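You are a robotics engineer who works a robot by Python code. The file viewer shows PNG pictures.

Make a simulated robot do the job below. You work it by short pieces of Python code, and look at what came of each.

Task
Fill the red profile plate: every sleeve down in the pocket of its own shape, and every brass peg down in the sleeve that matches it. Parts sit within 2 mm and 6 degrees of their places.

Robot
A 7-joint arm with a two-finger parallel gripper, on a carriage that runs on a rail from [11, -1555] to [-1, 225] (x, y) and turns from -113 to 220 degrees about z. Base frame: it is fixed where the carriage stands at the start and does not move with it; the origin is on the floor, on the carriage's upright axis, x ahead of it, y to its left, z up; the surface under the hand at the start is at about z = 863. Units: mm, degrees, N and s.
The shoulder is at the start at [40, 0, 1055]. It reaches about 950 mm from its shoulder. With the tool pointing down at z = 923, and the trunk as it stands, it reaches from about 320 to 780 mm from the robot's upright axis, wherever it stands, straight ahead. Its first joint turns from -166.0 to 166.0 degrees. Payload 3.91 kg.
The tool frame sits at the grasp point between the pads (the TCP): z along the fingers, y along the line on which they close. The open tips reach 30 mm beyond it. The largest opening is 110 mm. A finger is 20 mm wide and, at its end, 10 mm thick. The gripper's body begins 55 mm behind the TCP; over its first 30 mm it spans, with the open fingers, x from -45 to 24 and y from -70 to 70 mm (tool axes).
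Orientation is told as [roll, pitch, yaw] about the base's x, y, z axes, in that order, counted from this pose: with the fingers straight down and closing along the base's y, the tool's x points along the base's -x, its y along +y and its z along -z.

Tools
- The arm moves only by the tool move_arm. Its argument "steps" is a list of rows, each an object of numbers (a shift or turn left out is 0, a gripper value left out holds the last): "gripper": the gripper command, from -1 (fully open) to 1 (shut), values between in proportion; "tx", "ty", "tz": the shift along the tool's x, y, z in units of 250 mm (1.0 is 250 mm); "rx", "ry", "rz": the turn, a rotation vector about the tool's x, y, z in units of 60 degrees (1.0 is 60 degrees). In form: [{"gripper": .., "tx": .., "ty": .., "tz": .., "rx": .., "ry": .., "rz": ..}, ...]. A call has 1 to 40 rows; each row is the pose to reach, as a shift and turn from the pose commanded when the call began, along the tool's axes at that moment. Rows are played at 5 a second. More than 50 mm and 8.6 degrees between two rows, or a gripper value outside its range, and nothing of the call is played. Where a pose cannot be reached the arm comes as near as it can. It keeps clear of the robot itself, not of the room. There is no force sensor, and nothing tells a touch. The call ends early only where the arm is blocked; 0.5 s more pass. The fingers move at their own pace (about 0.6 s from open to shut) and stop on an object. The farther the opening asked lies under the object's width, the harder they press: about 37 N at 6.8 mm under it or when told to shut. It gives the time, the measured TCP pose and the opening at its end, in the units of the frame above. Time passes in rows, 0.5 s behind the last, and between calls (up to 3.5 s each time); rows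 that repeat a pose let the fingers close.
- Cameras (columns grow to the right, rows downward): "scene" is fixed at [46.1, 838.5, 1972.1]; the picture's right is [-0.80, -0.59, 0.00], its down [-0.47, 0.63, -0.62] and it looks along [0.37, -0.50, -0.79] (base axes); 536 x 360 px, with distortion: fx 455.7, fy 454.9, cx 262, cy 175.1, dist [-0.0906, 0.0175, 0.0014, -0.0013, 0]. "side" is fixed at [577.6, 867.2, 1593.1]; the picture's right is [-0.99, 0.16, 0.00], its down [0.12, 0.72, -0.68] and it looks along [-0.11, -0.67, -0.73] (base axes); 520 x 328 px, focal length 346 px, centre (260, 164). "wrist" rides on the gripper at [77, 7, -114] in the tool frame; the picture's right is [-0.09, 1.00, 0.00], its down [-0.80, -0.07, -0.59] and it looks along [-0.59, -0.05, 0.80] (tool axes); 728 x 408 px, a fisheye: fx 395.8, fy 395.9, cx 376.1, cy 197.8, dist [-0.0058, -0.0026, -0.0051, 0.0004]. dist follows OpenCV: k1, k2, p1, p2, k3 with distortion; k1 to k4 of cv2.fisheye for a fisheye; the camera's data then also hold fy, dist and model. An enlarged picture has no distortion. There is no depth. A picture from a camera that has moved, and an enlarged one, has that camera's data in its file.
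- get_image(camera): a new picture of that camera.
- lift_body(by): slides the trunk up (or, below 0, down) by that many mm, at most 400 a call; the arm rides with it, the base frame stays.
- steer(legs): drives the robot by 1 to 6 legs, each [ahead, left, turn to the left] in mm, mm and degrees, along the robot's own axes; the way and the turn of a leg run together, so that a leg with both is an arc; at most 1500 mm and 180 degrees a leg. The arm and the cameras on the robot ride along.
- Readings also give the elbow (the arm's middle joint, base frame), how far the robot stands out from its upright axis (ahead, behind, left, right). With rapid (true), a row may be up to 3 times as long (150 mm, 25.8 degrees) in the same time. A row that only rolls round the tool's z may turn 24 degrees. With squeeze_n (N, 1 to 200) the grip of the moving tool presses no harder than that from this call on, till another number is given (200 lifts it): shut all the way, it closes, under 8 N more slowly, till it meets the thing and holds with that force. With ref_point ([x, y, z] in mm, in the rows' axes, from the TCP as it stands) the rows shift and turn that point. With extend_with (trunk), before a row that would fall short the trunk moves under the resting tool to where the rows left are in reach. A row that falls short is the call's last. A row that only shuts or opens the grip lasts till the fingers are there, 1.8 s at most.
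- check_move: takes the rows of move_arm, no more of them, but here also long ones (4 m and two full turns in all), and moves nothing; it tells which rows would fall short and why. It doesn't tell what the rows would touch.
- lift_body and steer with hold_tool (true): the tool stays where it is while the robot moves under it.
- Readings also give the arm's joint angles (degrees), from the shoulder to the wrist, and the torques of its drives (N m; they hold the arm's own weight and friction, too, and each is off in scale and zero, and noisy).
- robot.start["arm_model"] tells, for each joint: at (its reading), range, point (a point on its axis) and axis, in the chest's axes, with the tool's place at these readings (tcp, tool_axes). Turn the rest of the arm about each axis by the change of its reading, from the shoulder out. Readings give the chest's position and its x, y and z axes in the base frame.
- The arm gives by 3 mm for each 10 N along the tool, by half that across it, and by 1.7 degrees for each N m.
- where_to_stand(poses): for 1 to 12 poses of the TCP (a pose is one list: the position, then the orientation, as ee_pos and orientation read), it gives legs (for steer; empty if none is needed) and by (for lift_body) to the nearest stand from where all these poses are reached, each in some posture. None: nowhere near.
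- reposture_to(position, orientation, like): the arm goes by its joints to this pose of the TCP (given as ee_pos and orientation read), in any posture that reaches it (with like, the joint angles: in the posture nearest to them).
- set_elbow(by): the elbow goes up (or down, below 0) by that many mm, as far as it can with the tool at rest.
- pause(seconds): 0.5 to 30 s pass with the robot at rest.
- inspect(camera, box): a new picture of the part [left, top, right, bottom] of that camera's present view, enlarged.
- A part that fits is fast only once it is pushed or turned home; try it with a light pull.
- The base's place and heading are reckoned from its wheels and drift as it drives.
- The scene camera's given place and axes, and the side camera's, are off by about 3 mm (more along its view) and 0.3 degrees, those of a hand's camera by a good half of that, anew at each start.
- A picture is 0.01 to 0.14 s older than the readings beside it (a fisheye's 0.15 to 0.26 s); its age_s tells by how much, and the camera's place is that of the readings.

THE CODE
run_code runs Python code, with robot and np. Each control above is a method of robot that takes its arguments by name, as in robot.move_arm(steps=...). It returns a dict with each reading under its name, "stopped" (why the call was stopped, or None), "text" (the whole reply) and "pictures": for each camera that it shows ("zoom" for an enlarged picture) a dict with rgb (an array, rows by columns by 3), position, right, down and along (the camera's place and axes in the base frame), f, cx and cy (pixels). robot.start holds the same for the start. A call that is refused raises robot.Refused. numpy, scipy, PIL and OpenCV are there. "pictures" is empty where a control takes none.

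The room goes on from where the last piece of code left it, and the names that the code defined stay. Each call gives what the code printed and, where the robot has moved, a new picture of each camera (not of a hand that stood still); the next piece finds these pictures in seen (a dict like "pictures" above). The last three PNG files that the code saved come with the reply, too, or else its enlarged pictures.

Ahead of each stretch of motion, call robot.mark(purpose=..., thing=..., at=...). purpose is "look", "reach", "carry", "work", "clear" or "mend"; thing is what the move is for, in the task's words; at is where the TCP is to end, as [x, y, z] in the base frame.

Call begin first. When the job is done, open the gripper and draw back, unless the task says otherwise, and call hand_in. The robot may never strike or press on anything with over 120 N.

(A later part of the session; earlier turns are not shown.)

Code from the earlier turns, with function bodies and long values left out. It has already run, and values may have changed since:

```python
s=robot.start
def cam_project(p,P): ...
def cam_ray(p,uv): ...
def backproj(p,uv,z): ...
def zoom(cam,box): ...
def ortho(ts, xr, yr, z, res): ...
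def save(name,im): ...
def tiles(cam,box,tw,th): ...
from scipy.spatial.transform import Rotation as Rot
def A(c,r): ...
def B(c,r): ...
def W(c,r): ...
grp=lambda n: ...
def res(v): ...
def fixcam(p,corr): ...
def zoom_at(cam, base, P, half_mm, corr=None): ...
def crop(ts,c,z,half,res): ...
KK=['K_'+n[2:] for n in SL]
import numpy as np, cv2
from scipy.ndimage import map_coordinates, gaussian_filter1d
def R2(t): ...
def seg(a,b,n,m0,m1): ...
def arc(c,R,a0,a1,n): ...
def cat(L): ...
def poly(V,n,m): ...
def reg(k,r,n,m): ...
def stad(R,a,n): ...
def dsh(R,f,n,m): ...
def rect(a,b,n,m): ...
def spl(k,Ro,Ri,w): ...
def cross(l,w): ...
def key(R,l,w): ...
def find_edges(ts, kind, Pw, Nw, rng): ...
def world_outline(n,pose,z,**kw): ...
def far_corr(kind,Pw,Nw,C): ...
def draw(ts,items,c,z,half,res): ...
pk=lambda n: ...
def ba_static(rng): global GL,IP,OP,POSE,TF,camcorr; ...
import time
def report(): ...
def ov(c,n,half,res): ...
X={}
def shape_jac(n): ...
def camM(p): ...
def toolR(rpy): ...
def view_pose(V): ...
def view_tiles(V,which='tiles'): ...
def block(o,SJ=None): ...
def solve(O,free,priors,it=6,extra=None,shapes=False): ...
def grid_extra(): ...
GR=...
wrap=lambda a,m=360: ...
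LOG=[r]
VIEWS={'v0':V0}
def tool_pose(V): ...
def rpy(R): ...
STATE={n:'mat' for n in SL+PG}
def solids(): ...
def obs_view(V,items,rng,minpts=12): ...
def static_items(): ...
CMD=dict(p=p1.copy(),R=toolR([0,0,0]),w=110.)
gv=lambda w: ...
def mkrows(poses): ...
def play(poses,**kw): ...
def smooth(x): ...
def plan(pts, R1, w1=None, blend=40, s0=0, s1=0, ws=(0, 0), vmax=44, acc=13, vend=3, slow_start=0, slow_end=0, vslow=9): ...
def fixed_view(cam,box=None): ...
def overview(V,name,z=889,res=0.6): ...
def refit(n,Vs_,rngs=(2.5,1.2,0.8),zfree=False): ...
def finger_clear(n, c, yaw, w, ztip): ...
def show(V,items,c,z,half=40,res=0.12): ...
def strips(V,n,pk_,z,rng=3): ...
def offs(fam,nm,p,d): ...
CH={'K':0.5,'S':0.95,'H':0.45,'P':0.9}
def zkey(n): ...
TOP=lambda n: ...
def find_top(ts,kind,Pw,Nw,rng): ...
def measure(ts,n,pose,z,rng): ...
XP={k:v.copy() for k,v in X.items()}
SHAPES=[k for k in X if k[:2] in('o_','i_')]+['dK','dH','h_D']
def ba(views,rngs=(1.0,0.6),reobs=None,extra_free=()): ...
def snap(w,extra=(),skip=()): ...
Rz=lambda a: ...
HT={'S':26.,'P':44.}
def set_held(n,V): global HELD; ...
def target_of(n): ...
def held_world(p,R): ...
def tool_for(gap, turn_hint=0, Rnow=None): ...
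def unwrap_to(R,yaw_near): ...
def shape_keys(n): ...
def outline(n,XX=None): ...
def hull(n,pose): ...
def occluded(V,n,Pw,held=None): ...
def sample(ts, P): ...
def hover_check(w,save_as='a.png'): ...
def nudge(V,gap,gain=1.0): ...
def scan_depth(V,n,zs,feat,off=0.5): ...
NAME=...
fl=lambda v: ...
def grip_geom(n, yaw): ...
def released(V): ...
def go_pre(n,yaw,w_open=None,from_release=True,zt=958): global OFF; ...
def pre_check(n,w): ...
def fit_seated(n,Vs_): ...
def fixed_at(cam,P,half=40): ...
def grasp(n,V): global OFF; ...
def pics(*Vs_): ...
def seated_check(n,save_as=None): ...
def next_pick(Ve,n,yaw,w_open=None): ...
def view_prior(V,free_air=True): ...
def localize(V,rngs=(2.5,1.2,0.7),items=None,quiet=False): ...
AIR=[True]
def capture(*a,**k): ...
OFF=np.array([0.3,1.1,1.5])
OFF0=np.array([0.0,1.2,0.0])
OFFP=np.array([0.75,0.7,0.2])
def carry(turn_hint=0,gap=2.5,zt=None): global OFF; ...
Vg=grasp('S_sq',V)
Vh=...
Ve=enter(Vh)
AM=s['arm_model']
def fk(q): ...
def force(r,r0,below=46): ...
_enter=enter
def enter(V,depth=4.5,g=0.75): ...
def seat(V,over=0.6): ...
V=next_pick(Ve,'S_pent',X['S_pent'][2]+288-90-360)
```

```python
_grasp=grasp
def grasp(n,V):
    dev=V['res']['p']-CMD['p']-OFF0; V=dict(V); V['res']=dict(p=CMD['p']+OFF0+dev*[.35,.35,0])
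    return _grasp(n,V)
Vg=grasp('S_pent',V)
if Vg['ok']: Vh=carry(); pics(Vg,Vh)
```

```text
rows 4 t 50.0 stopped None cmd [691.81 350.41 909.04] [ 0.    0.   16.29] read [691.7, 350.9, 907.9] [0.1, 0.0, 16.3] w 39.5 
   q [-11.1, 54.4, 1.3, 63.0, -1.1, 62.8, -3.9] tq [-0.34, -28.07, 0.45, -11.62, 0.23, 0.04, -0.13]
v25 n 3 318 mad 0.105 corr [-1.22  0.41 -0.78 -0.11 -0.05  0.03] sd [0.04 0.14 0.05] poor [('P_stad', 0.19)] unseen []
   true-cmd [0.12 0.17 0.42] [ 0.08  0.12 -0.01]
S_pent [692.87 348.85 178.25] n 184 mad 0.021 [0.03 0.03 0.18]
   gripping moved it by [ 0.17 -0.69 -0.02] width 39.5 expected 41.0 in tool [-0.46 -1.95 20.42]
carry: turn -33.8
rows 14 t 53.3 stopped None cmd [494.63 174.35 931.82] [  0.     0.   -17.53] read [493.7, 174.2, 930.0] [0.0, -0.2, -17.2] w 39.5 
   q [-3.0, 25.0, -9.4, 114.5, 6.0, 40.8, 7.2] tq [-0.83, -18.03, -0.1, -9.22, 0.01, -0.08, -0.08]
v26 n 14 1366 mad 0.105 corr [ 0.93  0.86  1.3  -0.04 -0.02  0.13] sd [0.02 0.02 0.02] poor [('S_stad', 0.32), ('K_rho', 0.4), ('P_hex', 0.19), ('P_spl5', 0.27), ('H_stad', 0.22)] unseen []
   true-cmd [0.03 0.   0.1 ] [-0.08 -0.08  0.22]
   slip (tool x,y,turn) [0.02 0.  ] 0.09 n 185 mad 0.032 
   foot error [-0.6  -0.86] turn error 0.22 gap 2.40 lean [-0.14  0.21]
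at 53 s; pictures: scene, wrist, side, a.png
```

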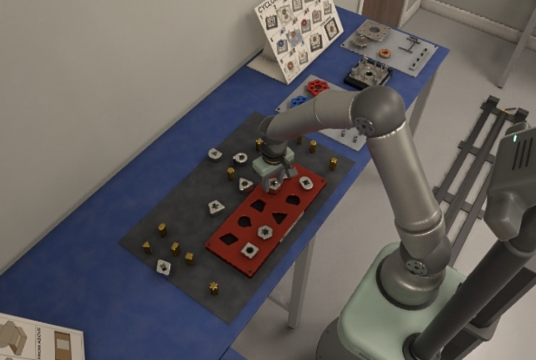

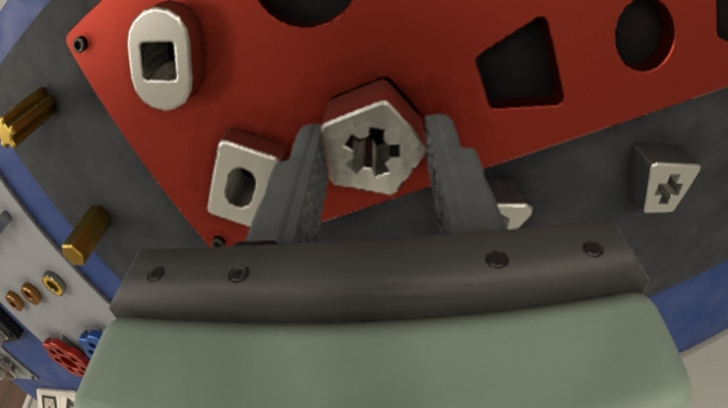

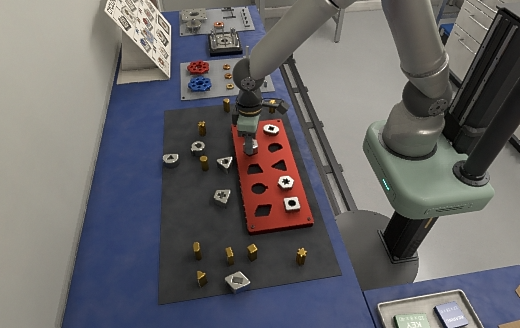

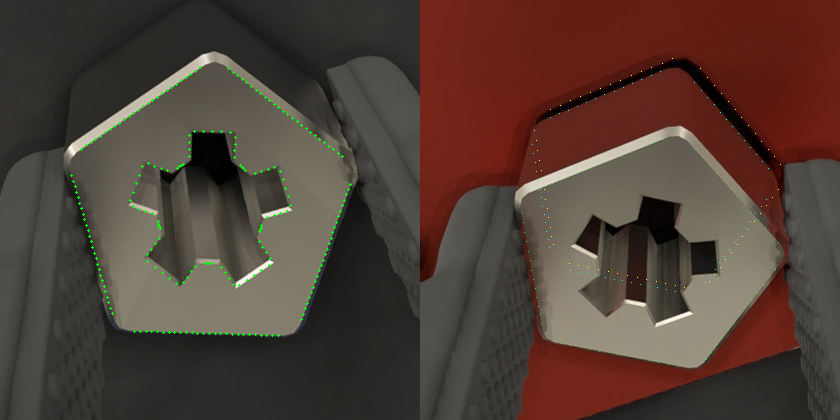

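```python
X['S_hex_0']=np.array([607.28,271.28,2.03])
for k in ('v2','v3','v4'):
    V_=VIEWS[k]; V_['items']=[(a,'S_hex_0' if b=='S_hex' else b,c_) for a,b,c_ in V_['items']]
    for o in V_['O']:
        if o['pk']=='S_hex': o['pk']='S_hex_0'
def seated_prior(n):
    c,th,z,sym=target_of(n); t=X[n][2]-wrap(X[n][2]-th,360/sym) if sym else X[n][2]
    return np.r_[c,t],np.r_[.25,.25,.7]
def ba(reobs=(),rngs=(0.9,0.6),verbose=False):
    views=[V_ for V_ in VIEWS.values() if V_.get('O')]
    for rng in rngs:
        for V_ in reobs: V_['O']=obs_view(V_,V_['items'],rng)
        O=sum([V_['O'] for V_ in views],[])
        free=sorted({o['pk'] for o in O}|{o['zk'] for o in O}|set(KK)|{'plate'})+SHAPES+[V_['key'] for V_ in views]
        pri={}
        for V_ in views:
            mu,sg=view_prior(V_); sg[2]=max(sg[2],0.8); pri[V_['key']]=(mu,sg)
        for k in free:
            if k in SHAPES and k not in('dK','dH'): pri[k]=(XP[k],0.2)
            elif STATE.get(k)=='in': pri[k]=seated_prior(k)
            elif k[:2] in('S_','P_','K_'): pri[k]=(XP.get(k,X[k].copy()),np.r_[.5,.5,.5])
        pri['zK']=(883.1,0.01); pri['plate']=(XP['plate'],np.r_[.01,.01,.005]); pri['zS2']=(897.1,.2); pri['zP2']=(915.2,.3)
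        sd=solve(O,free,pri,extra=grid_extra,shapes=True,it=3)
    if verbose:
        for V_ in views[-verbose:]:
            rs=np.concatenate([block(o)[0] for o in V_['O']]); p,R=tool_pose(V_)
            print(V_['key'],len(rs),'mad %.3f'%np.median(np.abs(rs)),*((p-V_['cmd'][0],rpy(R)-rpy(V_['cmd'][1])) if 'cmd' in V_ else ()))
    print({k:round(float(X[k][0]),2) for k in ('zS','zP','zS2','zP2','dK','dH','h_D')},{k:X[k]-seated_prior(k)[0] for k in STATE if STATE[k]=='in'})
    return sd
def redo(V):
    p,R=tool_pose(V); n=HELD['n']; c,tth,z,sym=target_of(n); top,foot,th,Rw=held_world(p,R)
    V['res'].update(p=p,R=R,err=foot[:2]-c,eth=wrap(th-tth,360/sym) if sym else 0,gap=foot[2]-z)
    print('true-cmd',p-CMD['p'],'foot error',V['res']['err'],'turn error %.2f gap %.2f'%(V['res']['eth'],V['res']['gap']))
t_=time.time(); sd=ba(reobs=[V_ for V_ in VIEWS.values() if V_.get('O')],verbose=30); print(time.time()-t_)
for k in SHAPES+KK: print(k,X[k],end='; ')
print(); redo(Vh); save('a.png',np.zeros((8,8,3),np.uint8))
```

```text
v0 3107 mad 0.068
v1 2791 mad 0.058
v2 839 mad 0.060 [-0.4   2.1  -0.17] [-0.19 -0.1  -0.24]
v3 1360 mad 0.046 [-0.13  2.38 -0.34] [-0.03  0.05 -0.1 ]
v4 944 mad 0.056 [ 0.13  0.9  -0.37] [-0.05  0.04 -0.09]
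v6 884 mad 0.032 [0.81 0.31 0.03] [-0.08  0.21 -0.02]
v7 838 mad 0.041 [1.5  0.73 0.25] [-0.04  0.18  0.01]
v8 703 mad 0.033 [1.17 0.87 0.95] [ 0.05  0.07 -0.06]
v9 577 mad 0.025 [1.   0.78 3.05] [ 0.23 -0.01 -0.08]
v10 1662 mad 0.042 [-1.88  2.55  0.02] [-0.2   0.21 -0.1 ]
v11 963 mad 0.032 [0.06 1.64 0.17] [-0.16  0.25 -0.12]
v12 843 mad 0.043 [1.17 0.95 0.25] [0.06 0.2  0.  ]
v13 846 mad 0.052 [ 1.42  0.57 -0.29] [0.11 0.34 0.05]
v14 627 mad 0.062 [-0.32  1.51 -0.21] [-0.    0.09  0.02]
v15 236 mad 0.043 [-0.15  0.77  0.15] [0.05 0.13 0.01]
v16 786 mad 0.032 [-0.87  1.42  1.15] [-0.2   0.12  0.16]
v17 753 mad 0.029 [-0.28  1.13  4.88] [-0.19  0.08  0.16]
v18 766 mad 0.032 [0.72 0.79 0.16] [-0.22  0.12  0.16]
v19 576 mad 0.031 [-0.54  0.93  1.56] [ 0.12 -0.07  0.22]
v20 586 mad 0.032 [-0.19  0.83  1.12] [ 0.05 -0.14  0.14]
v21 393 mad 0.046 [1.12 0.56 1.16] [-0.16  0.32  0.14]
v22 1223 mad 0.039 [-0.    0.08 -0.03] [-0.07 -0.19 -0.05]
v23 1182 mad 0.037 [0.17 0.34 1.63] [-0.1  -0.31  0.01]
v24 668 mad 0.038 [0.95 0.31 1.9 ] [ 0.12  0.3  -0.02]
v25 318 mad 0.071 [0.17 0.09 0.39] [ 0.09  0.13 -0.05]
v26 1376 mad 0.071 [ 0.   -0.    0.06] [-0.07 -0.08  0.21]
{'zS': 889.05, 'zP': 907.11, 'zS2': 897.1, 'zP2': 915.2, 'dK': 0.85, 'dH': 0.89, 'h_D': -1.83} {'S_stad': array([0.1 , 0.03, 0.04]), 'S_sq': array([-0.05, -0.02,  0.02]), 'S_hex': array([-0.27,  0.11,  0.01]), 'S_rect': array([-0.09, -0.03, -0.06])}
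22.888564586639404
o_stad [15.95  7.66]; o_sq [17.64]; o_key [18.83 24.44  4.85]; o_D [21.29 12.32]; o_tri [14.89]; o_hex [19.]; o_trap [17.85 22.82 12.9 ]; o_pent [18.54]; o_rect [22.86 14.82]; o_rho [29.84 20.92]; i_sq [8.34]; i_round [9.76]; i_D [10.23  5.87]; i_tri [6.08]; i_hex [8.78]; i_spl6 [10.18  7.2   1.97]; i_cross [10.29  3.82]; i_spl5 [10.27  6.74  2.29]; i_stad [6.58 4.86]; i_rect [10.83  6.05]; dK [0.85]; dH [0.89]; h_D [-1.83]; o_plate [ 78.99 193.98]; K_stad [423.69 102.61 -29.38]; K_sq [421.7  382.57   0.37]; K_key [494.19 313.1  180.36]; K_D [423.22 172.55 110.47]; K_tri [422.7  242.53   0.39]; K_hex [422.2  312.6    0.39]; K_trap [494.69 243.08  90.46]; K_pent [495.19 173.08   0.43]; K_rect [495.68 103.12 -44.55]; K_rho [493.69 383.09  30.43]; 
true-cmd [ 0.   -0.    0.06] foot error [-0.62 -0.86] turn error 0.22 gap 2.36
at 53 s; pictures: a.png
```

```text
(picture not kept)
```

```python
OFFP=np.array([0.5,0.45,0.15])
_view_prior=view_prior
def view_prior(V):
    mu,sg=_view_prior(V); sg[2]=max(sg[2],0.7); return mu,sg
Ve=enter(Vh); pics(Ve)
```

```text
correction [0.49 0.75]
rows 4 t 54.3 stopped None cmd [495.12 175.1  924.93] [  0.     0.   -17.75] read [494.7, 175.8, 924.1] [-0.1, -0.1, -17.7] w 39.5 
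   q [-3.1, 25.7, -9.4, 114.7, 6.2, 40.0, 7.6] tq [-1.56, -18.75, -0.01, -8.89, 0.16, 0.27, -0.07]
v27 n 13 1353 mad 0.067 corr [-0.17  0.36  2.99 -0.16 -0.04  0.  ] sd [0.02 0.02 0.02] poor [('K_rho', 0.27), ('P_spl5', 0.24)] unseen []
   true-cmd [0.01 0.29 3.03] [-0.12 -0.11 -0.09]
   slip (tool x,y,turn) [-0.03  0.05] 0.21 n 183 mad 0.080 
   foot error [-0.12  0.13] turn error -0.30 gap -1.54 lean [-0.16  0.26]
   torque change [-0.73 -0.72  0.09  0.33  0.15  0.35  0.01]
   force [ 1.26 -1.07 -1.77]
at 54 s; pictures: scene, wrist, side, a.png
```

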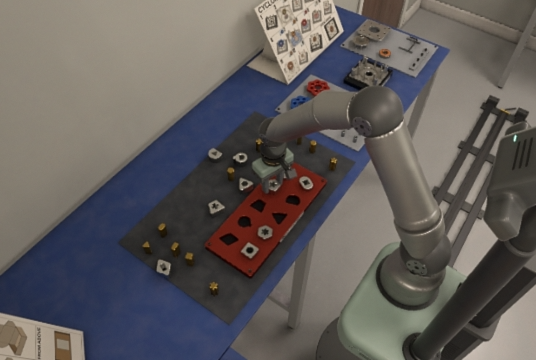

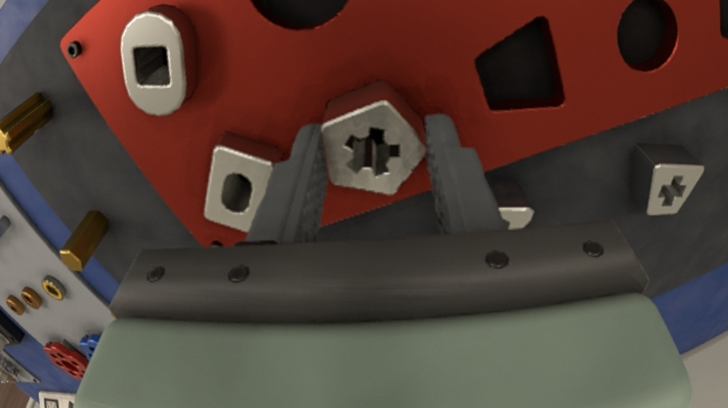

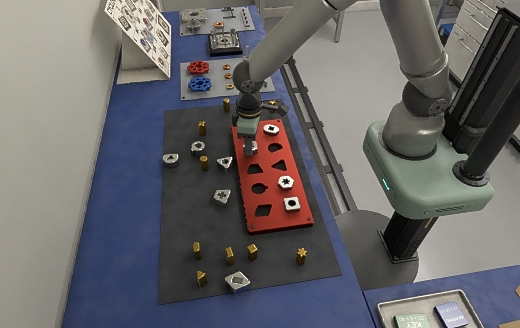

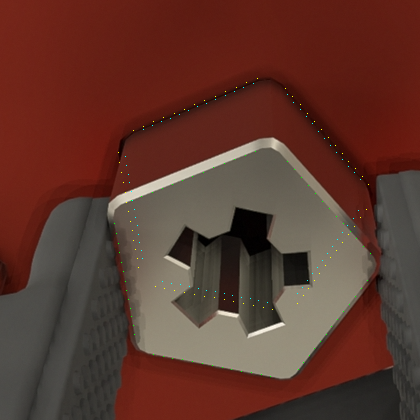

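```python
print(Ve['base']['age_s']); AIR[0]=False; V2=hover_check(39.5,None); AIR[0]=True; print(V2['base']['age_s']); pics(V2)
```

```text
0.177
v28 n 13 1354 mad 0.066 corr [-0.17  0.36  2.98 -0.16 -0.04  0.  ] sd [0.02 0.02 0.02] poor [('S_stad', 0.17), ('P_spl5', 0.25)] unseen []
   true-cmd [0.01 0.28 3.03] [-0.11 -0.11 -0.09]
   slip (tool x,y,turn) [-0.03  0.05] 0.18 n 185 mad 0.084 
   foot error [-0.12  0.13] turn error -0.30 gap -1.54 lean [-0.16  0.26]
0.177
at 54 s; pictures: a.png
```

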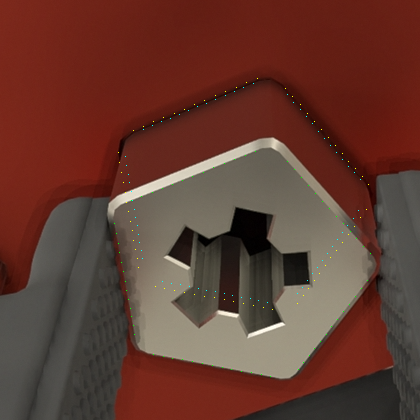

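```python
del VIEWS[V2['key']]
def ease(ps,prev=None):
    # split the last step so that the move dies away
    a=ps[-2] if len(ps)>1 else (CMD['p'],CMD['R'],CMD['w']); b=ps[-1]; d=np.linalg.norm(b[0]-a[0])
    if d<0.9: return ps
    f=1-min(0.5/d,0.25); return ps[:-1]+[(a[0]+f*(b[0]-a[0]),b[1],b[2]),b]
_plan=plan
def plan(*a,**k):
    ps=_plan(*a,**k); return ps if k.get('vmax')==10 else ease(ps)
def enter(V,depth=4.5,g=0.8):
    global OFF
    e=V['res']; meas=e['p']-CMD['p']; dev=meas-OFFP
    lat=-(e['err']-(1-g)*dev[:2]); gap0=e['gap']-0.6*dev[2]; OFF=OFFP+g*dev*[1,1,0]
    R=Rz(-e['eth'] if abs(e['eth'])>0.3 else 0)@CMD['R']; print('correction',lat)
    ps=[(CMD['p']+np.r_[lat*f,g_-gap0],R,0.) for f,g_ in ((0.85,gap0-0.9),(1,0.3),(1,-1.8),(1,-depth+0.6),(1,-depth))]
    r=play(ps); F=force(r,LOG[-2],46 if HELD['n'][0]=='S' else 61); AIR[0]=False
    try: V2=hover_check(r['gripper_width'],None)
    finally: AIR[0]=True
    V2['F']=F; V2['r0']=LOG[-2]; V2['in']=bool(V2['res']['gap']<-2.4); print('   force',F,'in',V2['in'])
    return V2
def seat(V,over=0.8):
    n=HELD['n']; full=12 if n[0]=='S' else 26; e=V['res']; assert V['in']
    zoff=(e['p']-CMD['p'])[2]-OFFP[2]
    dz=full+e['gap']-max(zoff,0)+over; k=int(np.ceil(dz/(3.2 if n[0]=='S' else 5))); z0=CMD['p'].copy()
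    lat=np.r_[np.clip(V['F'][:2]/6.7-0.5*np.clip(e['err'],-.3,.3),-1,1),0]
    ps=[(z0+lat*min(1,(i+1)/1.5)+[0,0,-dz*np.sin(np.pi/2*(i+1)/k)*0.5-dz*0.5*(i+1)/k],CMD['R'],0.) for i in range(k)]
    r=play(ps); released(V)
    print('   force at the floor',force(r,V['r0']))
    return r
Ve['in']=True
n='S_rho'; yaw=wrap(X[n][2]+GR[n][0]-90,180)
V=next_pick(Ve,n,yaw)
```

```text
rows 3 t 55.1 stopped None cmd [495.37 174.88 916.56] [  0.     0.   -17.75] read [495.8, 175.0, 916.3] [0.0, -0.1, -17.7] w 39.5 
   q [-2.9, 26.6, -9.2, 114.8, 6.5, 39.0, 7.4] tq [-0.01, -17.57, 0.12, -9.19, 0.24, 0.19, -0.14]
   force at the floor [ 0.79 -1.07 -0.27]
S_rho yaw -54.5 width 34.3 clear (20.8, 'P_sq')
rows 1 t 55.7 stopped None cmd [495.37 174.88 916.56] [  0.     0.   -17.75] read [496.0, 175.4, 916.0] [0.0, 0.0, -17.7] w 51.0 
   q [-2.9, 26.7, -9.2, 114.7, 6.5, 39.0, 7.4] tq [0.55, -18.88, -0.63, -8.89, 0.1, -0.01, -0.17]
rows 15 t 58.9 stopped None cmd [576.91 552.97 927.05] [  0.     0.   -54.46] read [577.2, 554.9, 925.0] [0.1, -0.2, -54.1] w 48.7 
   q [-39.4, 48.4, -12.2, 72.6, 10.3, 59.9, 80.3] tq [0.31, -26.73, -1.13, -11.23, 0.11, -0.06, -0.13]
v29 n 9 682 mad 0.064 corr [ 1.05  0.32  1.23 -0.2   0.07  0.12] sd [0.07 0.09 0.13] poor [('S_sq', 0.2), ('P_spl6', 0.25)] unseen []
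   true-cmd [-0.46  1.24  0.57] [-0.06 -0.23  0.32]
S_rho [576.38 554.11 -18.81] n 224 mad 0.088 [0.04 0.03 0.17]
   part moved by [-0.53 -0.05  0.41]
S_pent top z 896.62 +- 0.18 off [ 0.1  -0.07] turn -0.25 n 224
at 59 s; pictures: scene, wrist, side, b.png
```

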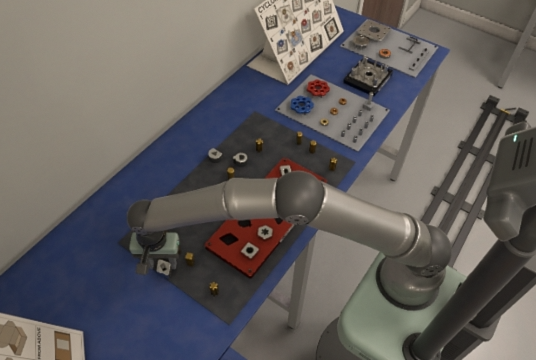

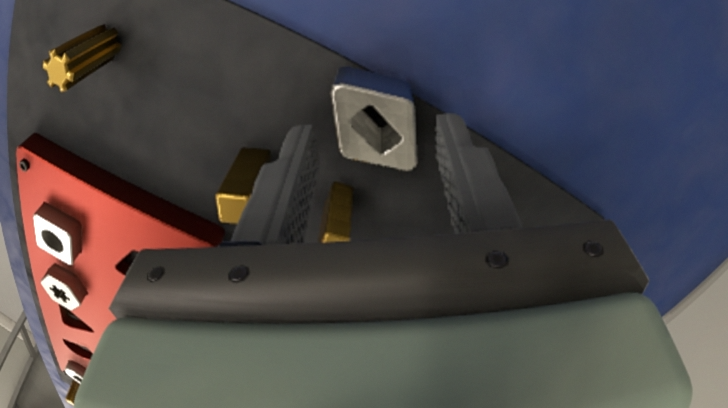

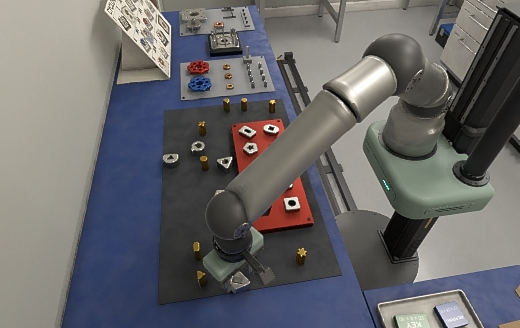

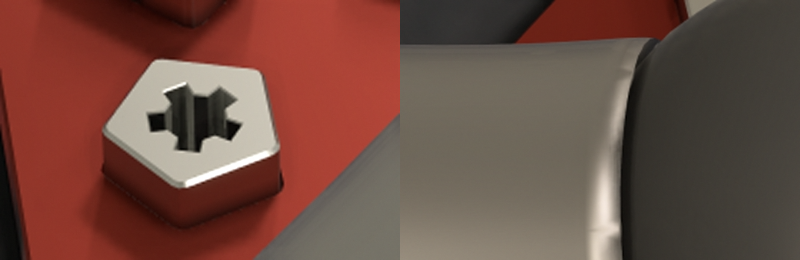

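```python
def part_items(n,pk_=None,zk=None):
    return [(n,pk_ or n,zk or zkey(n))]+([('H_'+n[2:],pk_ or n,zk or zkey(n))] if n[0]=='S' else [])
_set_held=set_held
def set_held(n,V):
    p0,_=tool_pose(V); old=X[n].copy()
    O=V['O']+obs_view(V,part_items(n),0.5); sd=solve(O,[V['key'],n],{V['key']:view_prior(V)},it=4)
    p,R=tool_pose(V); print('   joint fit: tool',p-p0,'part',X[n]-old,'sd',sd[V['key']][:3])
    X[n+'_g']=X[n].copy(); V['items']=V['items']+part_items(n,n+'_g'); 
    for o in O:
        if o['pk']==n: o['pk']=n+'_g'
    V['O']=O
    _set_held(n,V)
def foot_check(V):
    n=HELD['n']; p,R=tool_pose(V); top,foot,th,Rw=held_world(p,R); ts=view_tiles(V); C=ts[0]['position']
    P,N=outline(n); Pw=foot+np.c_[P+N*CH[n[0]],0*P[:,0]+CH[n[0]]]@Rw.T; Nw=np.c_[N,0*P[:,0]]@Rw.T
    D=(C-Pw); t=(D*Nw).sum(1)/D[:,2]
    k=t>0.12; k&=~occluded(V,n,Pw+Nw*0.9,(('x'),)*0 or None)
    # on the convex hull only
    Dh,h=hull(n,np.r_[foot[:2],th]); k&=((Pw[:,:2]@Dh.T)-h).max(1)>-0.35
    if k.sum()<4: print('   foot edge not seen'); return
    Pw=Pw[k];Nw=Nw[k]; tt=np.arange(-1.0,0.7,0.025)
    S,which=sample(ts,Pw[:,None,:]+tt[None,:,None]*Nw[:,None,:]); S=np.nan_to_num(S)
    G=np.linalg.norm(gaussian_filter1d(S,2.5,axis=1,order=1),axis=2)*8; G[:,:6]=0;G[:,-6:]=0
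    d=tt[G.argmax(1)]; ok=(G.max(1)>10)&(which>=0)
    if ok.sum()<4: print('   foot edge not seen'); return
    A_=Nw[ok,:2]; d=d[ok]; x=np.zeros(2)
    for _ in range(10):
        w_=1/(1+((d-A_@x)/0.1)**2)/0.08**2*min(1,8/len(d)); x=np.linalg.solve(A_.T@(A_*w_[:,None])+np.eye(2)/0.3**2,A_.T@(w_*d))
    print('   foot edge: n',len(d),'shift',x,'mad %.2f'%np.median(np.abs(d-A_@x))); V['res']['foot']=x
_carry=carry
def carry(*a,**k):
    V=_carry(*a,**k); foot_check(V); return V
Vg=grasp('S_rho',V)
if Vg['ok']: Vh=carry(); pics(Vg,Vh)
```

```text
rows 4 t 60.3 stopped None cmd [576.54 552.9  909.05] [  0.     0.   -54.46] read [576.7, 554.2, 906.4] [0.1, -0.1, -54.4] w 33.0 
   q [-39.3, 49.8, -12.0, 73.2, 10.6, 57.9, 80.3] tq [0.23, -26.37, -1.43, -11.28, 0.02, 0.17, -0.09]
v30 n 8 698 mad 0.095 corr [ 1.95  0.43  0.4  -0.16  0.15  0.  ] sd [0.1  0.13 0.14] poor [('P_spl6', 0.37)] unseen []
   true-cmd [ 0.42  0.97 -0.84] [ 0.   -0.18 -0.13]
S_rho [576.8  554.31 -18.57] n 169 mad 0.081 [0.06 0.03 0.18]
   gripping moved it by [0.42 0.2  0.25] width 33.0 expected 34.5 in tool [ 0.51  0.12 19.16]
   joint fit: tool [0.02 0.26 0.3 ] part [ 0.12  0.11 -0.11] sd [0.1  0.11 0.12]
carry: turn 49.0
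rows 15 t 63.5 stopped None cmd [493.45 382.5  930.91] [ 0.    0.   -5.47] read [494.4, 383.4, 929.8] [0.0, -0.1, -5.7] w 33.0 
   q [-23.0, 27.9, -3.1, 109.0, 2.0, 42.9, 24.7] tq [-0.25, -19.06, 0.19, -9.66, 0.14, -0.04, -0.08]
v31 n 14 1504 mad 0.052 corr [ 1.35  0.49  0.56 -0.09  0.    0.04] sd [0.03 0.02 0.02] poor [('S_pent', 0.17)] unseen []
   true-cmd [0.22 1.05 1.17] [-0.05 -0.21 -0.39]
   slip (tool x,y,turn) [-0.04 -0.15] 0.19 n 169 mad 0.094 
   foot error [-0.27  0.52] turn error -0.39 gap 3.52 lean [-0.01  0.11]
   foot edge: n 6 shift [-0.22  0.1 ] mad 0.01
at 63 s; pictures: scene, wrist, side, a.png
```

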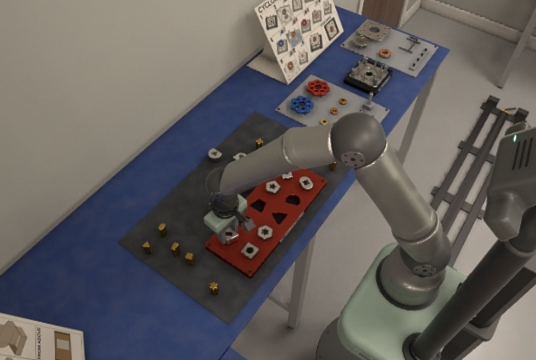

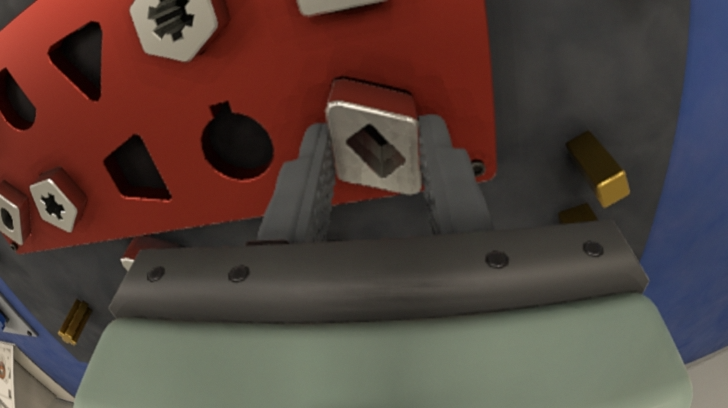

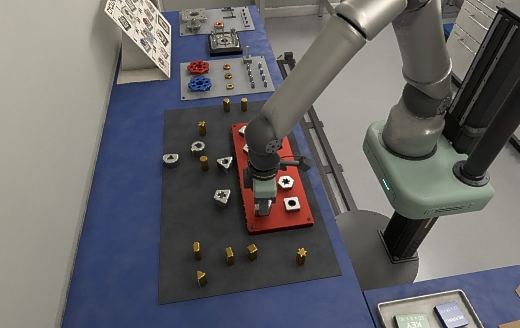

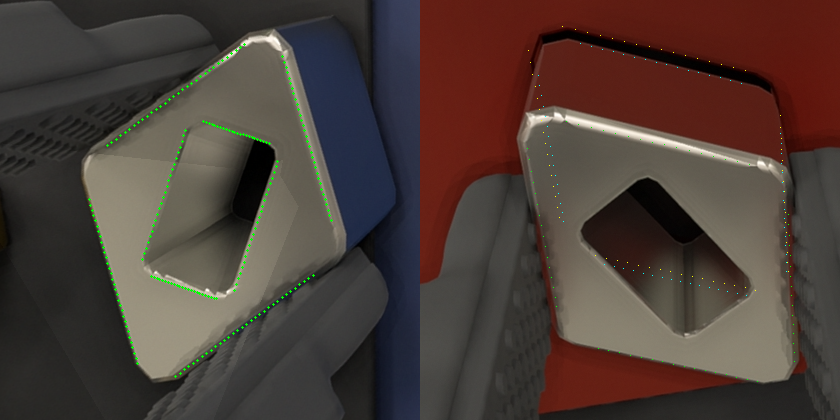

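```python
def foot_check(V):
    n=HELD['n']; p,R=tool_pose(V); top,foot,th,Rw=held_world(p,R); ts=view_tiles(V); C=ts[0]['position']
    P,N=outline(n); Pf=P+N*CH[n[0]]; Pw=foot+np.c_[Pf,0*P[:,0]+CH[n[0]]]@Rw.T; Nw=np.c_[N,0*P[:,0]]@Rw.T
    D=(C-Pw); t=(D*Nw).sum(1)/D[:,2]
    k=t>0.12; k&=~occluded(V,n,Pw+Nw*0.9,None)
    k&=((Pf@N.T).max(0)-(Pf*N).sum(1))<0.35     # on the convex hull only
    if k.sum()<4: print('   foot edge not seen'); return
    Pw=Pw[k];Nw=Nw[k]; tt=np.arange(-1.0,0.8,0.025)
    S,which=sample(ts,Pw[:,None,:]+tt[None,:,None]*Nw[:,None,:]); S=np.nan_to_num(S)
    G=np.linalg.norm(gaussian_filter1d(S,2.5,axis=1,order=1),axis=2)*8; G[:,:6]=0;G[:,-6:]=0
    d=tt[G.argmax(1)]; ok=(G.max(1)>10)&(which>=0)
    if ok.sum()<4: print('   foot edge not seen'); return
    A_=Nw[ok,:2]; d=d[ok]; x=np.zeros(2)
    for _ in range(10):
        w_=1/(1+((d-A_@x)/0.1)**2)/0.08**2*min(1,8/len(d)); x=np.linalg.solve(A_.T@(A_*w_[:,None])+np.eye(2)/0.3**2,A_.T@(w_*d))
    print('   foot edge: n',len(d),'shift',x,'mad %.2f'%np.median(np.abs(d-A_@x))); V['res']['foot']=x
foot_check(Vh)
Vh['res']['err']=Vh['res']['err']+0.5*Vh['res']['foot']; Vh['res']['eth']+=Vh['res']['slip'][2]*0.5
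Ve=enter(Vh); pics(Ve)
```

```text
foot edge: n 32 shift [-0.2   0.09] mad 0.03
correction [ 0.31 -0.45]
rows 5 t 64.6 stopped None cmd [493.76 382.05 923.5 ] [ 0.    0.   -5.47] read [493.7, 383.6, 922.2] [0.0, -0.3, -5.3] w 33.0 
   q [-22.8, 28.7, -2.9, 109.3, 1.9, 41.7, 24.1] tq [-0.03, -19.55, 0.33, -9.17, 0.12, 0.27, -0.04]
v32 n 13 1410 mad 0.050 corr [ 0.5   0.26  1.16 -0.07 -0.08  0.01] sd [0.02 0.02 0.02] poor [] unseen []
   true-cmd [ 0.07  0.98 -0.57] [-0.04 -0.32  0.11]
   slip (tool x,y,turn) [-0.11 -0.12] -0.02 n 168 mad 0.069 
   foot error [-0.02  0.  ] turn error 0.11 gap -5.63 lean [-0.12  0.1 ]
   force [ 1.18  0.49 -1.08] in True
at 65 s; pictures: scene, wrist, side, a.png
```

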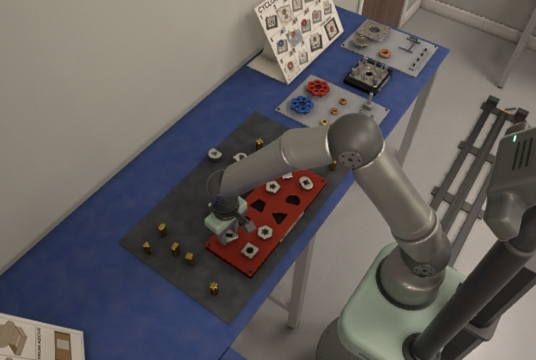

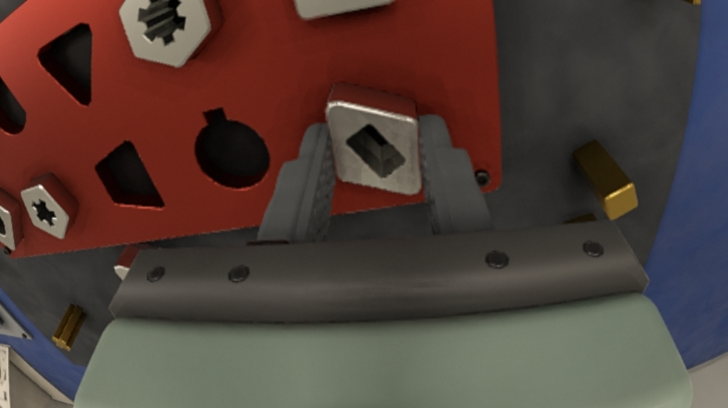

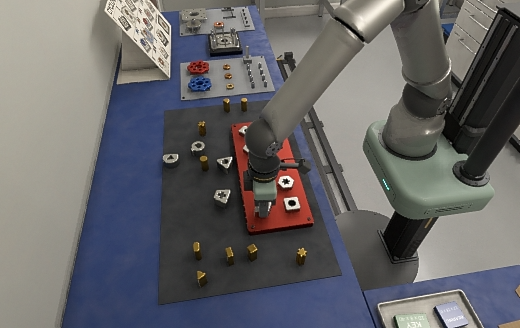

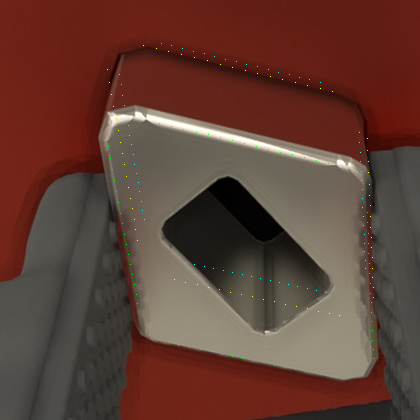

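```python
OFFP=np.array([0.35,0.6,0.1])
n='S_tri'; yaw=wrap(X[n][2]+GR[n][0]-90,180)
V=next_pick(Ve,n,yaw)
```

```text
rows 3 t 65.4 stopped None cmd [493.95 382.13 916.33] [ 0.    0.   -5.47] read [493.4, 383.8, 916.4] [0.1, -0.5, -5.1] w 33.0 
   q [-22.9, 29.3, -2.9, 109.6, 1.9, 40.8, 24.2] tq [-0.89, -18.16, 0.39, -7.75, 0.23, 0.95, -0.06]
   force at the floor [3.89 0.74 0.18]
S_tri yaw 7.5 width 40.1 clear (37.7, 'P_round')
rows 1 t 66.1 stopped None cmd [493.95 382.13 916.33] [ 0.    0.   -5.47] read [492.4, 383.2, 915.2] [0.1, 0.3, -5.2] w 43.7 
   q [-22.5, 29.6, -2.7, 109.3, 2.3, 41.4, 23.8] tq [-0.67, -19.71, 0.09, -9.37, 0.06, 0.14, -0.08]
rows 11 t 68.5 stopped None cmd [571.6  213.12 927.05] [0.   0.   7.51] read [572.3, 214.7, 924.9] [0.1, 0.2, 7.9] w 53.3 
   q [-1.4, 34.1, -1.9, 98.9, 1.7, 47.3, -9.0] tq [0.2, -20.91, -0.09, -10.86, 0.01, 0.17, -0.13]
v33 n 9 909 mad 0.065 corr [ 1.42  0.53  0.92 -0.16 -0.03  0.14] sd [0.02 0.02 0.02] poor [] unseen ['S_key']
   true-cmd [-0.1   1.08  0.18] [0.12 0.29 0.13]
S_tri [572.31 209.25  97.53] n 228 mad 0.029 [0.02 0.02 0.11]
   part moved by [0.04 0.03 0.02]
S_rho top z 896.64 +- 0.10 off [ 0.22 -0.13] turn 0.28 n 430
at 69 s; pictures: scene, wrist, side, b.png
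```

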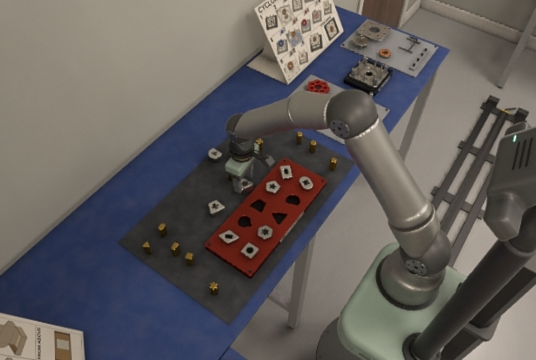

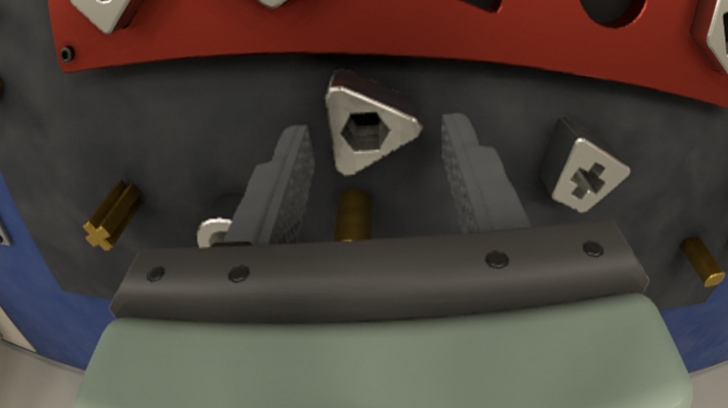

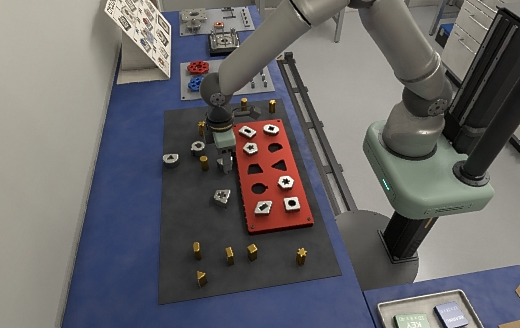

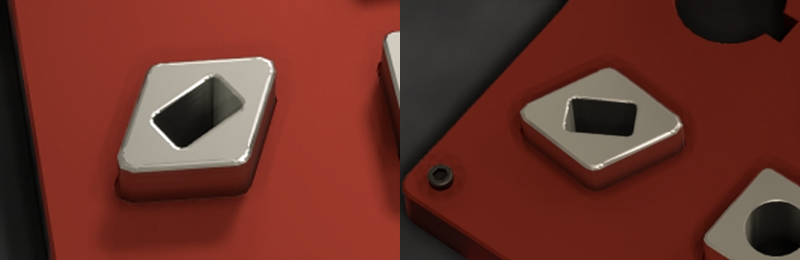

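```python
def carry(*a,**k):
    V=_carry(*a,**k); foot_check(V); e=V['res']
    if 'foot' in e: e['err']=e['err']+0.5*e['foot']
    e['eth']+=0.5*e['slip'][2]
    return V
Vg=grasp('S_tri',V)
if Vg['ok']: Vh=carry(); pics(Vg,Vh)
```

```text
rows 4 t 70.0 stopped None cmd [571.67 213.2  909.05] [0.   0.   7.51] read [571.1, 216.3, 906.8] [-0.2, 0.0, 7.7] w 38.7 
   q [-1.8, 35.5, -2.1, 99.6, 1.4, 44.8, -8.6] tq [-0.18, -22.23, -0.35, -10.12, -0.02, 0.03, -0.08]
v34 n 9 884 mad 0.059 corr [ 0.49 -1.17 -0.31  0.23  0.17 -0.07] sd [0.02 0.02 0.02] poor [('H_rect', 0.23)] unseen []
   true-cmd [-0.25  1.    0.07] [-0.01  0.17  0.07]
S_tri [572.33 209.11  97.54] n 197 mad 0.038 [0.03 0.04 0.13]
   gripping moved it by [ 0.01 -0.14  0.02] width 38.7 expected 40.1 in tool [-0.28 -5.17 20.07]
   joint fit: tool [-0. -0.  0.] part [ 0. -0. -0.] sd [0.02 0.02 0.02]
carry: turn 22.9
rows 13 t 72.9 stopped None cmd [419.54 246.28 931.57] [ 0.    0.   30.43] read [420.5, 248.1, 930.8] [-0.2, 0.2, 30.5] w 38.7 
   q [-2.1, 16.6, 3.5, 128.2, -2.2, 35.4, -23.2] tq [-0.11, -14.87, 0.31, -8.54, 0.06, 0.04, -0.1]
v35 n 14 1250 mad 0.074 corr [-0.68  0.07  2.15 -0.04 -0.12  0.09] sd [0.02 0.03 0.03] poor [] unseen []
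   true-cmd [0.98 0.65 0.91] [-0.28  0.25 -0.1 ]
   slip (tool x,y,turn) [-0.03 -0.03] 0.05 n 195 mad 0.040 
   foot error [ 0.68 -0.18] turn error -0.10 gap 3.33 lean [-0.07  0.27]
   foot edge: n 44 shift [-0.32 -0.  ] mad 0.00
at 73 s; pictures: scene, wrist, side, a.png
```

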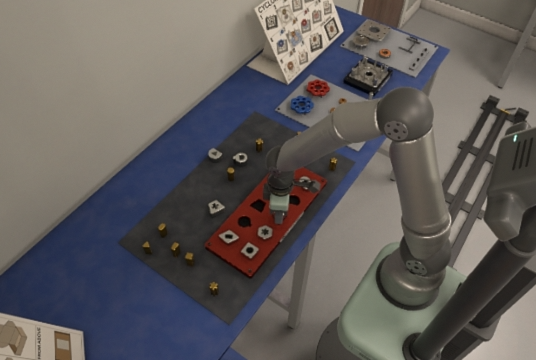

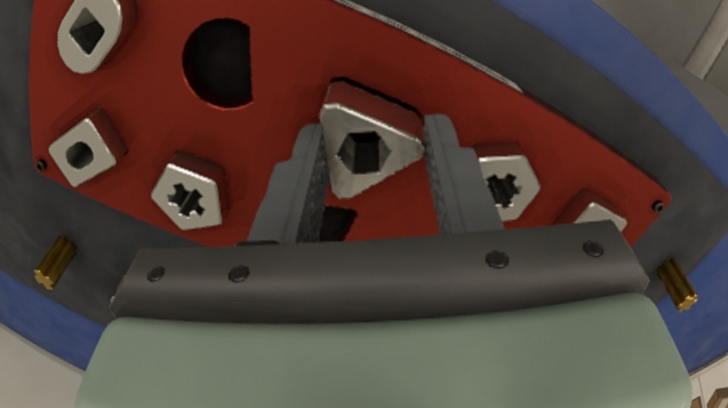

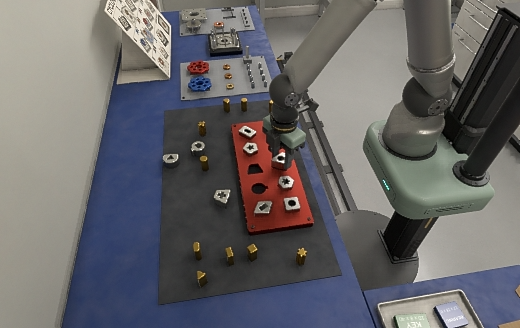

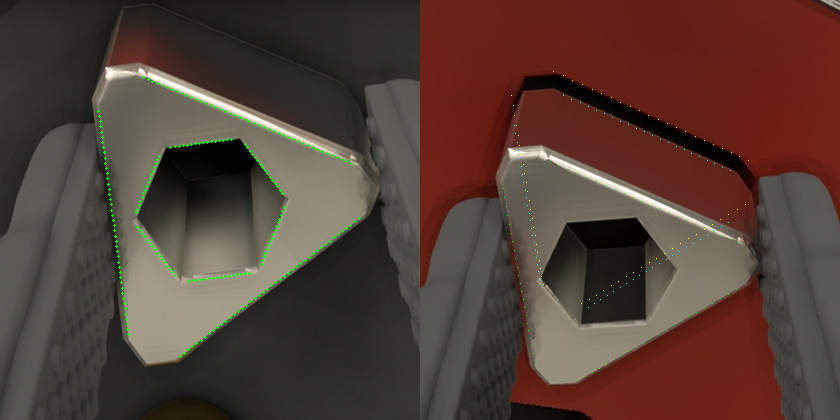

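```python
Vh['res']['err']=Vh['res']['err']-0.5*Vh['res']['foot']
def carry(*a,**k):
    V=_carry(*a,**k); foot_check(V); e=V['res']; e['eth']+=0.5*e['slip'][2]; e['err']=e['err']+0.5*e['slip'][:2]
    return V
Ve=enter(Vh); pics(Ve)
```

```text
correction [-0.55  0.19]
rows 5 t 74.3 stopped None cmd [418.99 246.47 924.22] [ 0.    0.   30.43] read [420.2, 247.5, 923.0] [0.2, 0.0, 30.6] w 38.7 
   q [-1.6, 17.4, 3.7, 128.5, -1.7, 34.2, -23.9] tq [0.56, -15.58, 0.67, -7.94, 0.12, 0.19, -0.12]
v36 n 12 1148 mad 0.075 corr [-1.32 -0.14  0.94 -0.45 -0.04 -0.04] sd [0.02 0.03 0.03] poor [] unseen []
   true-cmd [0.75 0.68 0.15] [-0.22  0.19 -0.02]
   slip (tool x,y,turn) [-0.06 -0.01] 0.2 n 196 mad 0.048 
   foot error [-0.08  0.12] turn error -0.02 gap -4.78 lean [-0.09  0.19]
   force [ 0.74 -0.23 -0.77] in True
at 74 s; pictures: scene, wrist, side, a.png
```

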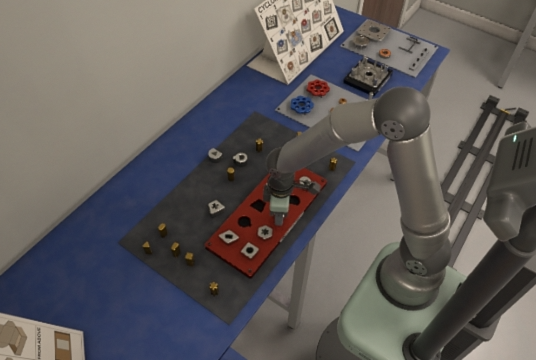

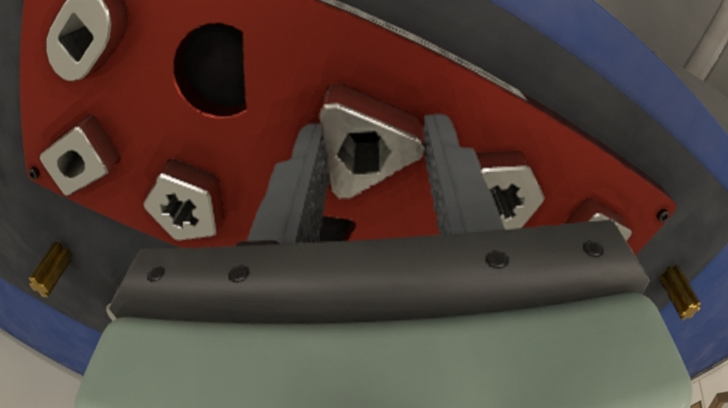

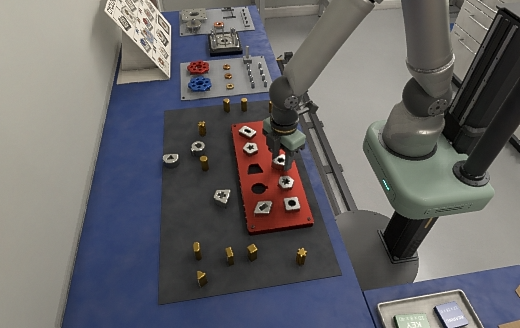

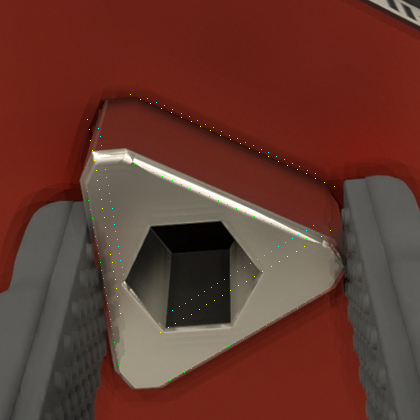

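```python
n='S_trap'; yaw=wrap(X[n][2]+GR[n][0]-90,180)
V=next_pick(Ve,n,yaw)
```

```text
rows 3 t 75.2 stopped None cmd [419.14 246.37 916.25] [ 0.    0.   30.43] read [419.6, 247.0, 915.5] [0.1, -0.1, 30.6] w 38.7 
   q [-1.7, 18.4, 3.7, 128.8, -1.9, 32.9, -23.8] tq [-0.21, -14.12, 0.25, -7.53, 0.04, 0.52, -0.09]
   force at the floor [1.85 0.31 0.62]
S_trap yaw 68.7 width 35.7 clear (61.7, 'S_rho')
rows 1 t 75.8 stopped None cmd [419.14 246.37 916.25] [ 0.    0.   30.43] read [419.1, 246.5, 914.1] [0.1, 0.1, 30.6] w 49.5 
   q [-1.7, 18.4, 3.6, 129.0, -1.9, 32.7, -23.8] tq [0.06, -14.63, 0.67, -8.35, 0.08, 0.16, -0.12]
rows 11 t 78.4 stopped None cmd [591.27 323.05 927.05] [ 0.    0.   68.68] read [590.7, 325.4, 926.5] [-0.1, 0.0, 68.6] w 49.5 
   q [-4.5, 38.1, 9.7, 92.2, -7.8, 50.3, -51.4] tq [0.22, -23.07, 1.52, -11.19, 0.07, 0.24, -0.12]
v37 n 11 1080 mad 0.070 corr [ 0.22 -0.8  -0.11 -0.01 -0.06  0.06] sd [0.03 0.02 0.02] poor [('P_spl6', 0.2), ('H_rho', 0.47)] unseen []
   true-cmd [-0.49  1.17 -0.14] [-0.17  0.02 -0.19]
S_trap [591.21 324.36 158.7 ] n 225 mad 0.098 [0.03 0.03 0.16]
   part moved by [-0.06  0.11  0.01]
S_tri top z 897.53 +- 0.07 off [-0.19  0.1 ] turn -0.07 n 446
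at 78 s; pictures: scene, wrist, side, b.png
```

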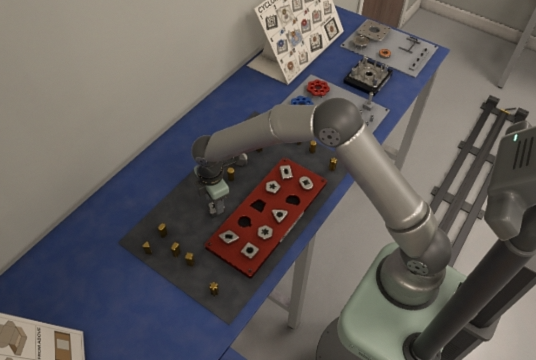

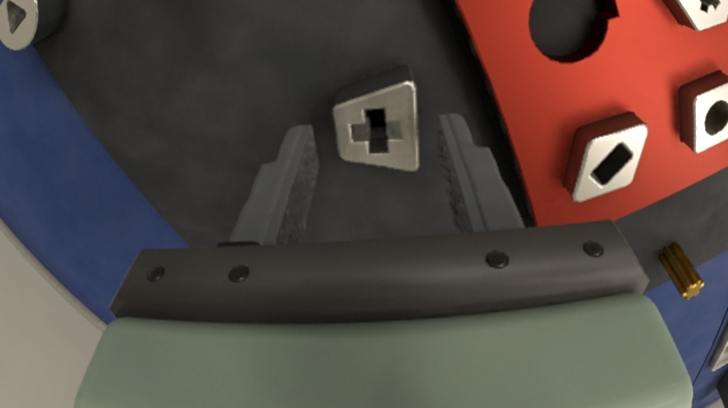

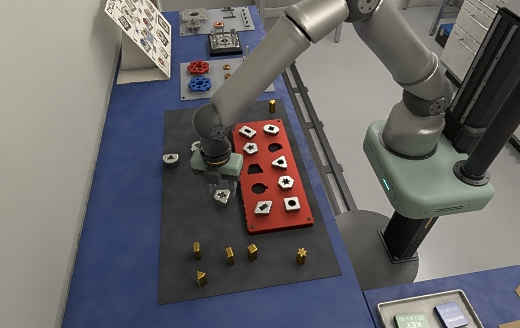

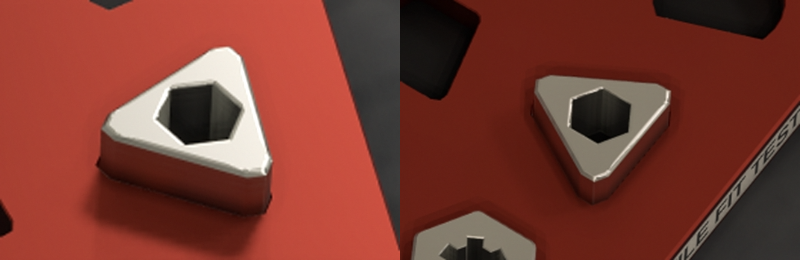

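```python
Vg=grasp('S_trap',V)
if Vg['ok']: Vh=carry(); pics(Vg,Vh)
```

```text
rows 4 t 79.7 stopped None cmd [591.38 323.17 909.05] [ 0.    0.   68.68] read [590.8, 326.1, 907.5] [-0.1, 0.0, 68.6] w 34.9 
   q [-4.7, 39.6, 9.4, 92.7, -8.1, 48.2, -51.1] tq [-0.12, -23.4, 1.33, -10.63, 0.06, 0.14, -0.13]
v38 n 7 641 mad 0.072 corr [-0.21 -1.27  0.35 -0.01 -0.14  0.04] sd [0.03 0.03 0.03] poor [('H_rho', 0.34)] unseen []
   true-cmd [-0.64  1.2   0.55] [-0.19  0.04 -0.23]
S_trap [591.38 324.26 158.47] n 193 mad 0.078 [0.04 0.03 0.16]
   gripping moved it by [ 0.17 -0.09 -0.22] width 34.9 expected 35.7 in tool [-0.15 -0.57 20.55]
   joint fit: tool [-0.01 -0.01  0.02] part [ 0.01  0.01 -0.  ] sd [0.03 0.03 0.03]
carry: turn -68.2
rows 16 t 83.2 stopped None cmd [494.17 243.11 932.07] [0.   0.   0.44] read [494.7, 244.4, 930.3] [0.0, -0.1, 0.8] w 34.9 
   q [-8.1, 24.7, -5.0, 114.9, 3.2, 40.3, 0.5] tq [0.51, -17.62, -0.09, -9.59, 0.06, -0.04, -0.13]
v39 n 18 1825 mad 0.080 corr [ 0.18  0.05  0.72 -0.06 -0.02 -0.02] sd [0.02 0.02 0.01] poor [('S_stad', 0.18), ('S_tri', 0.25)] unseen []
   true-cmd [-0.3   1.13  0.28] [-0.06 -0.16  0.06]
   slip (tool x,y,turn) [-0.    0.28] 0.18 n 190 mad 0.083 
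   foot error [-0.5   0.65] turn error 0.06 gap 2.68 lean [-0.18 -0.14]
   foot edge: n 32 shift [-0.23 -0.07] mad 0.02
at 83 s; pictures: scene, wrist, side, a.png
```

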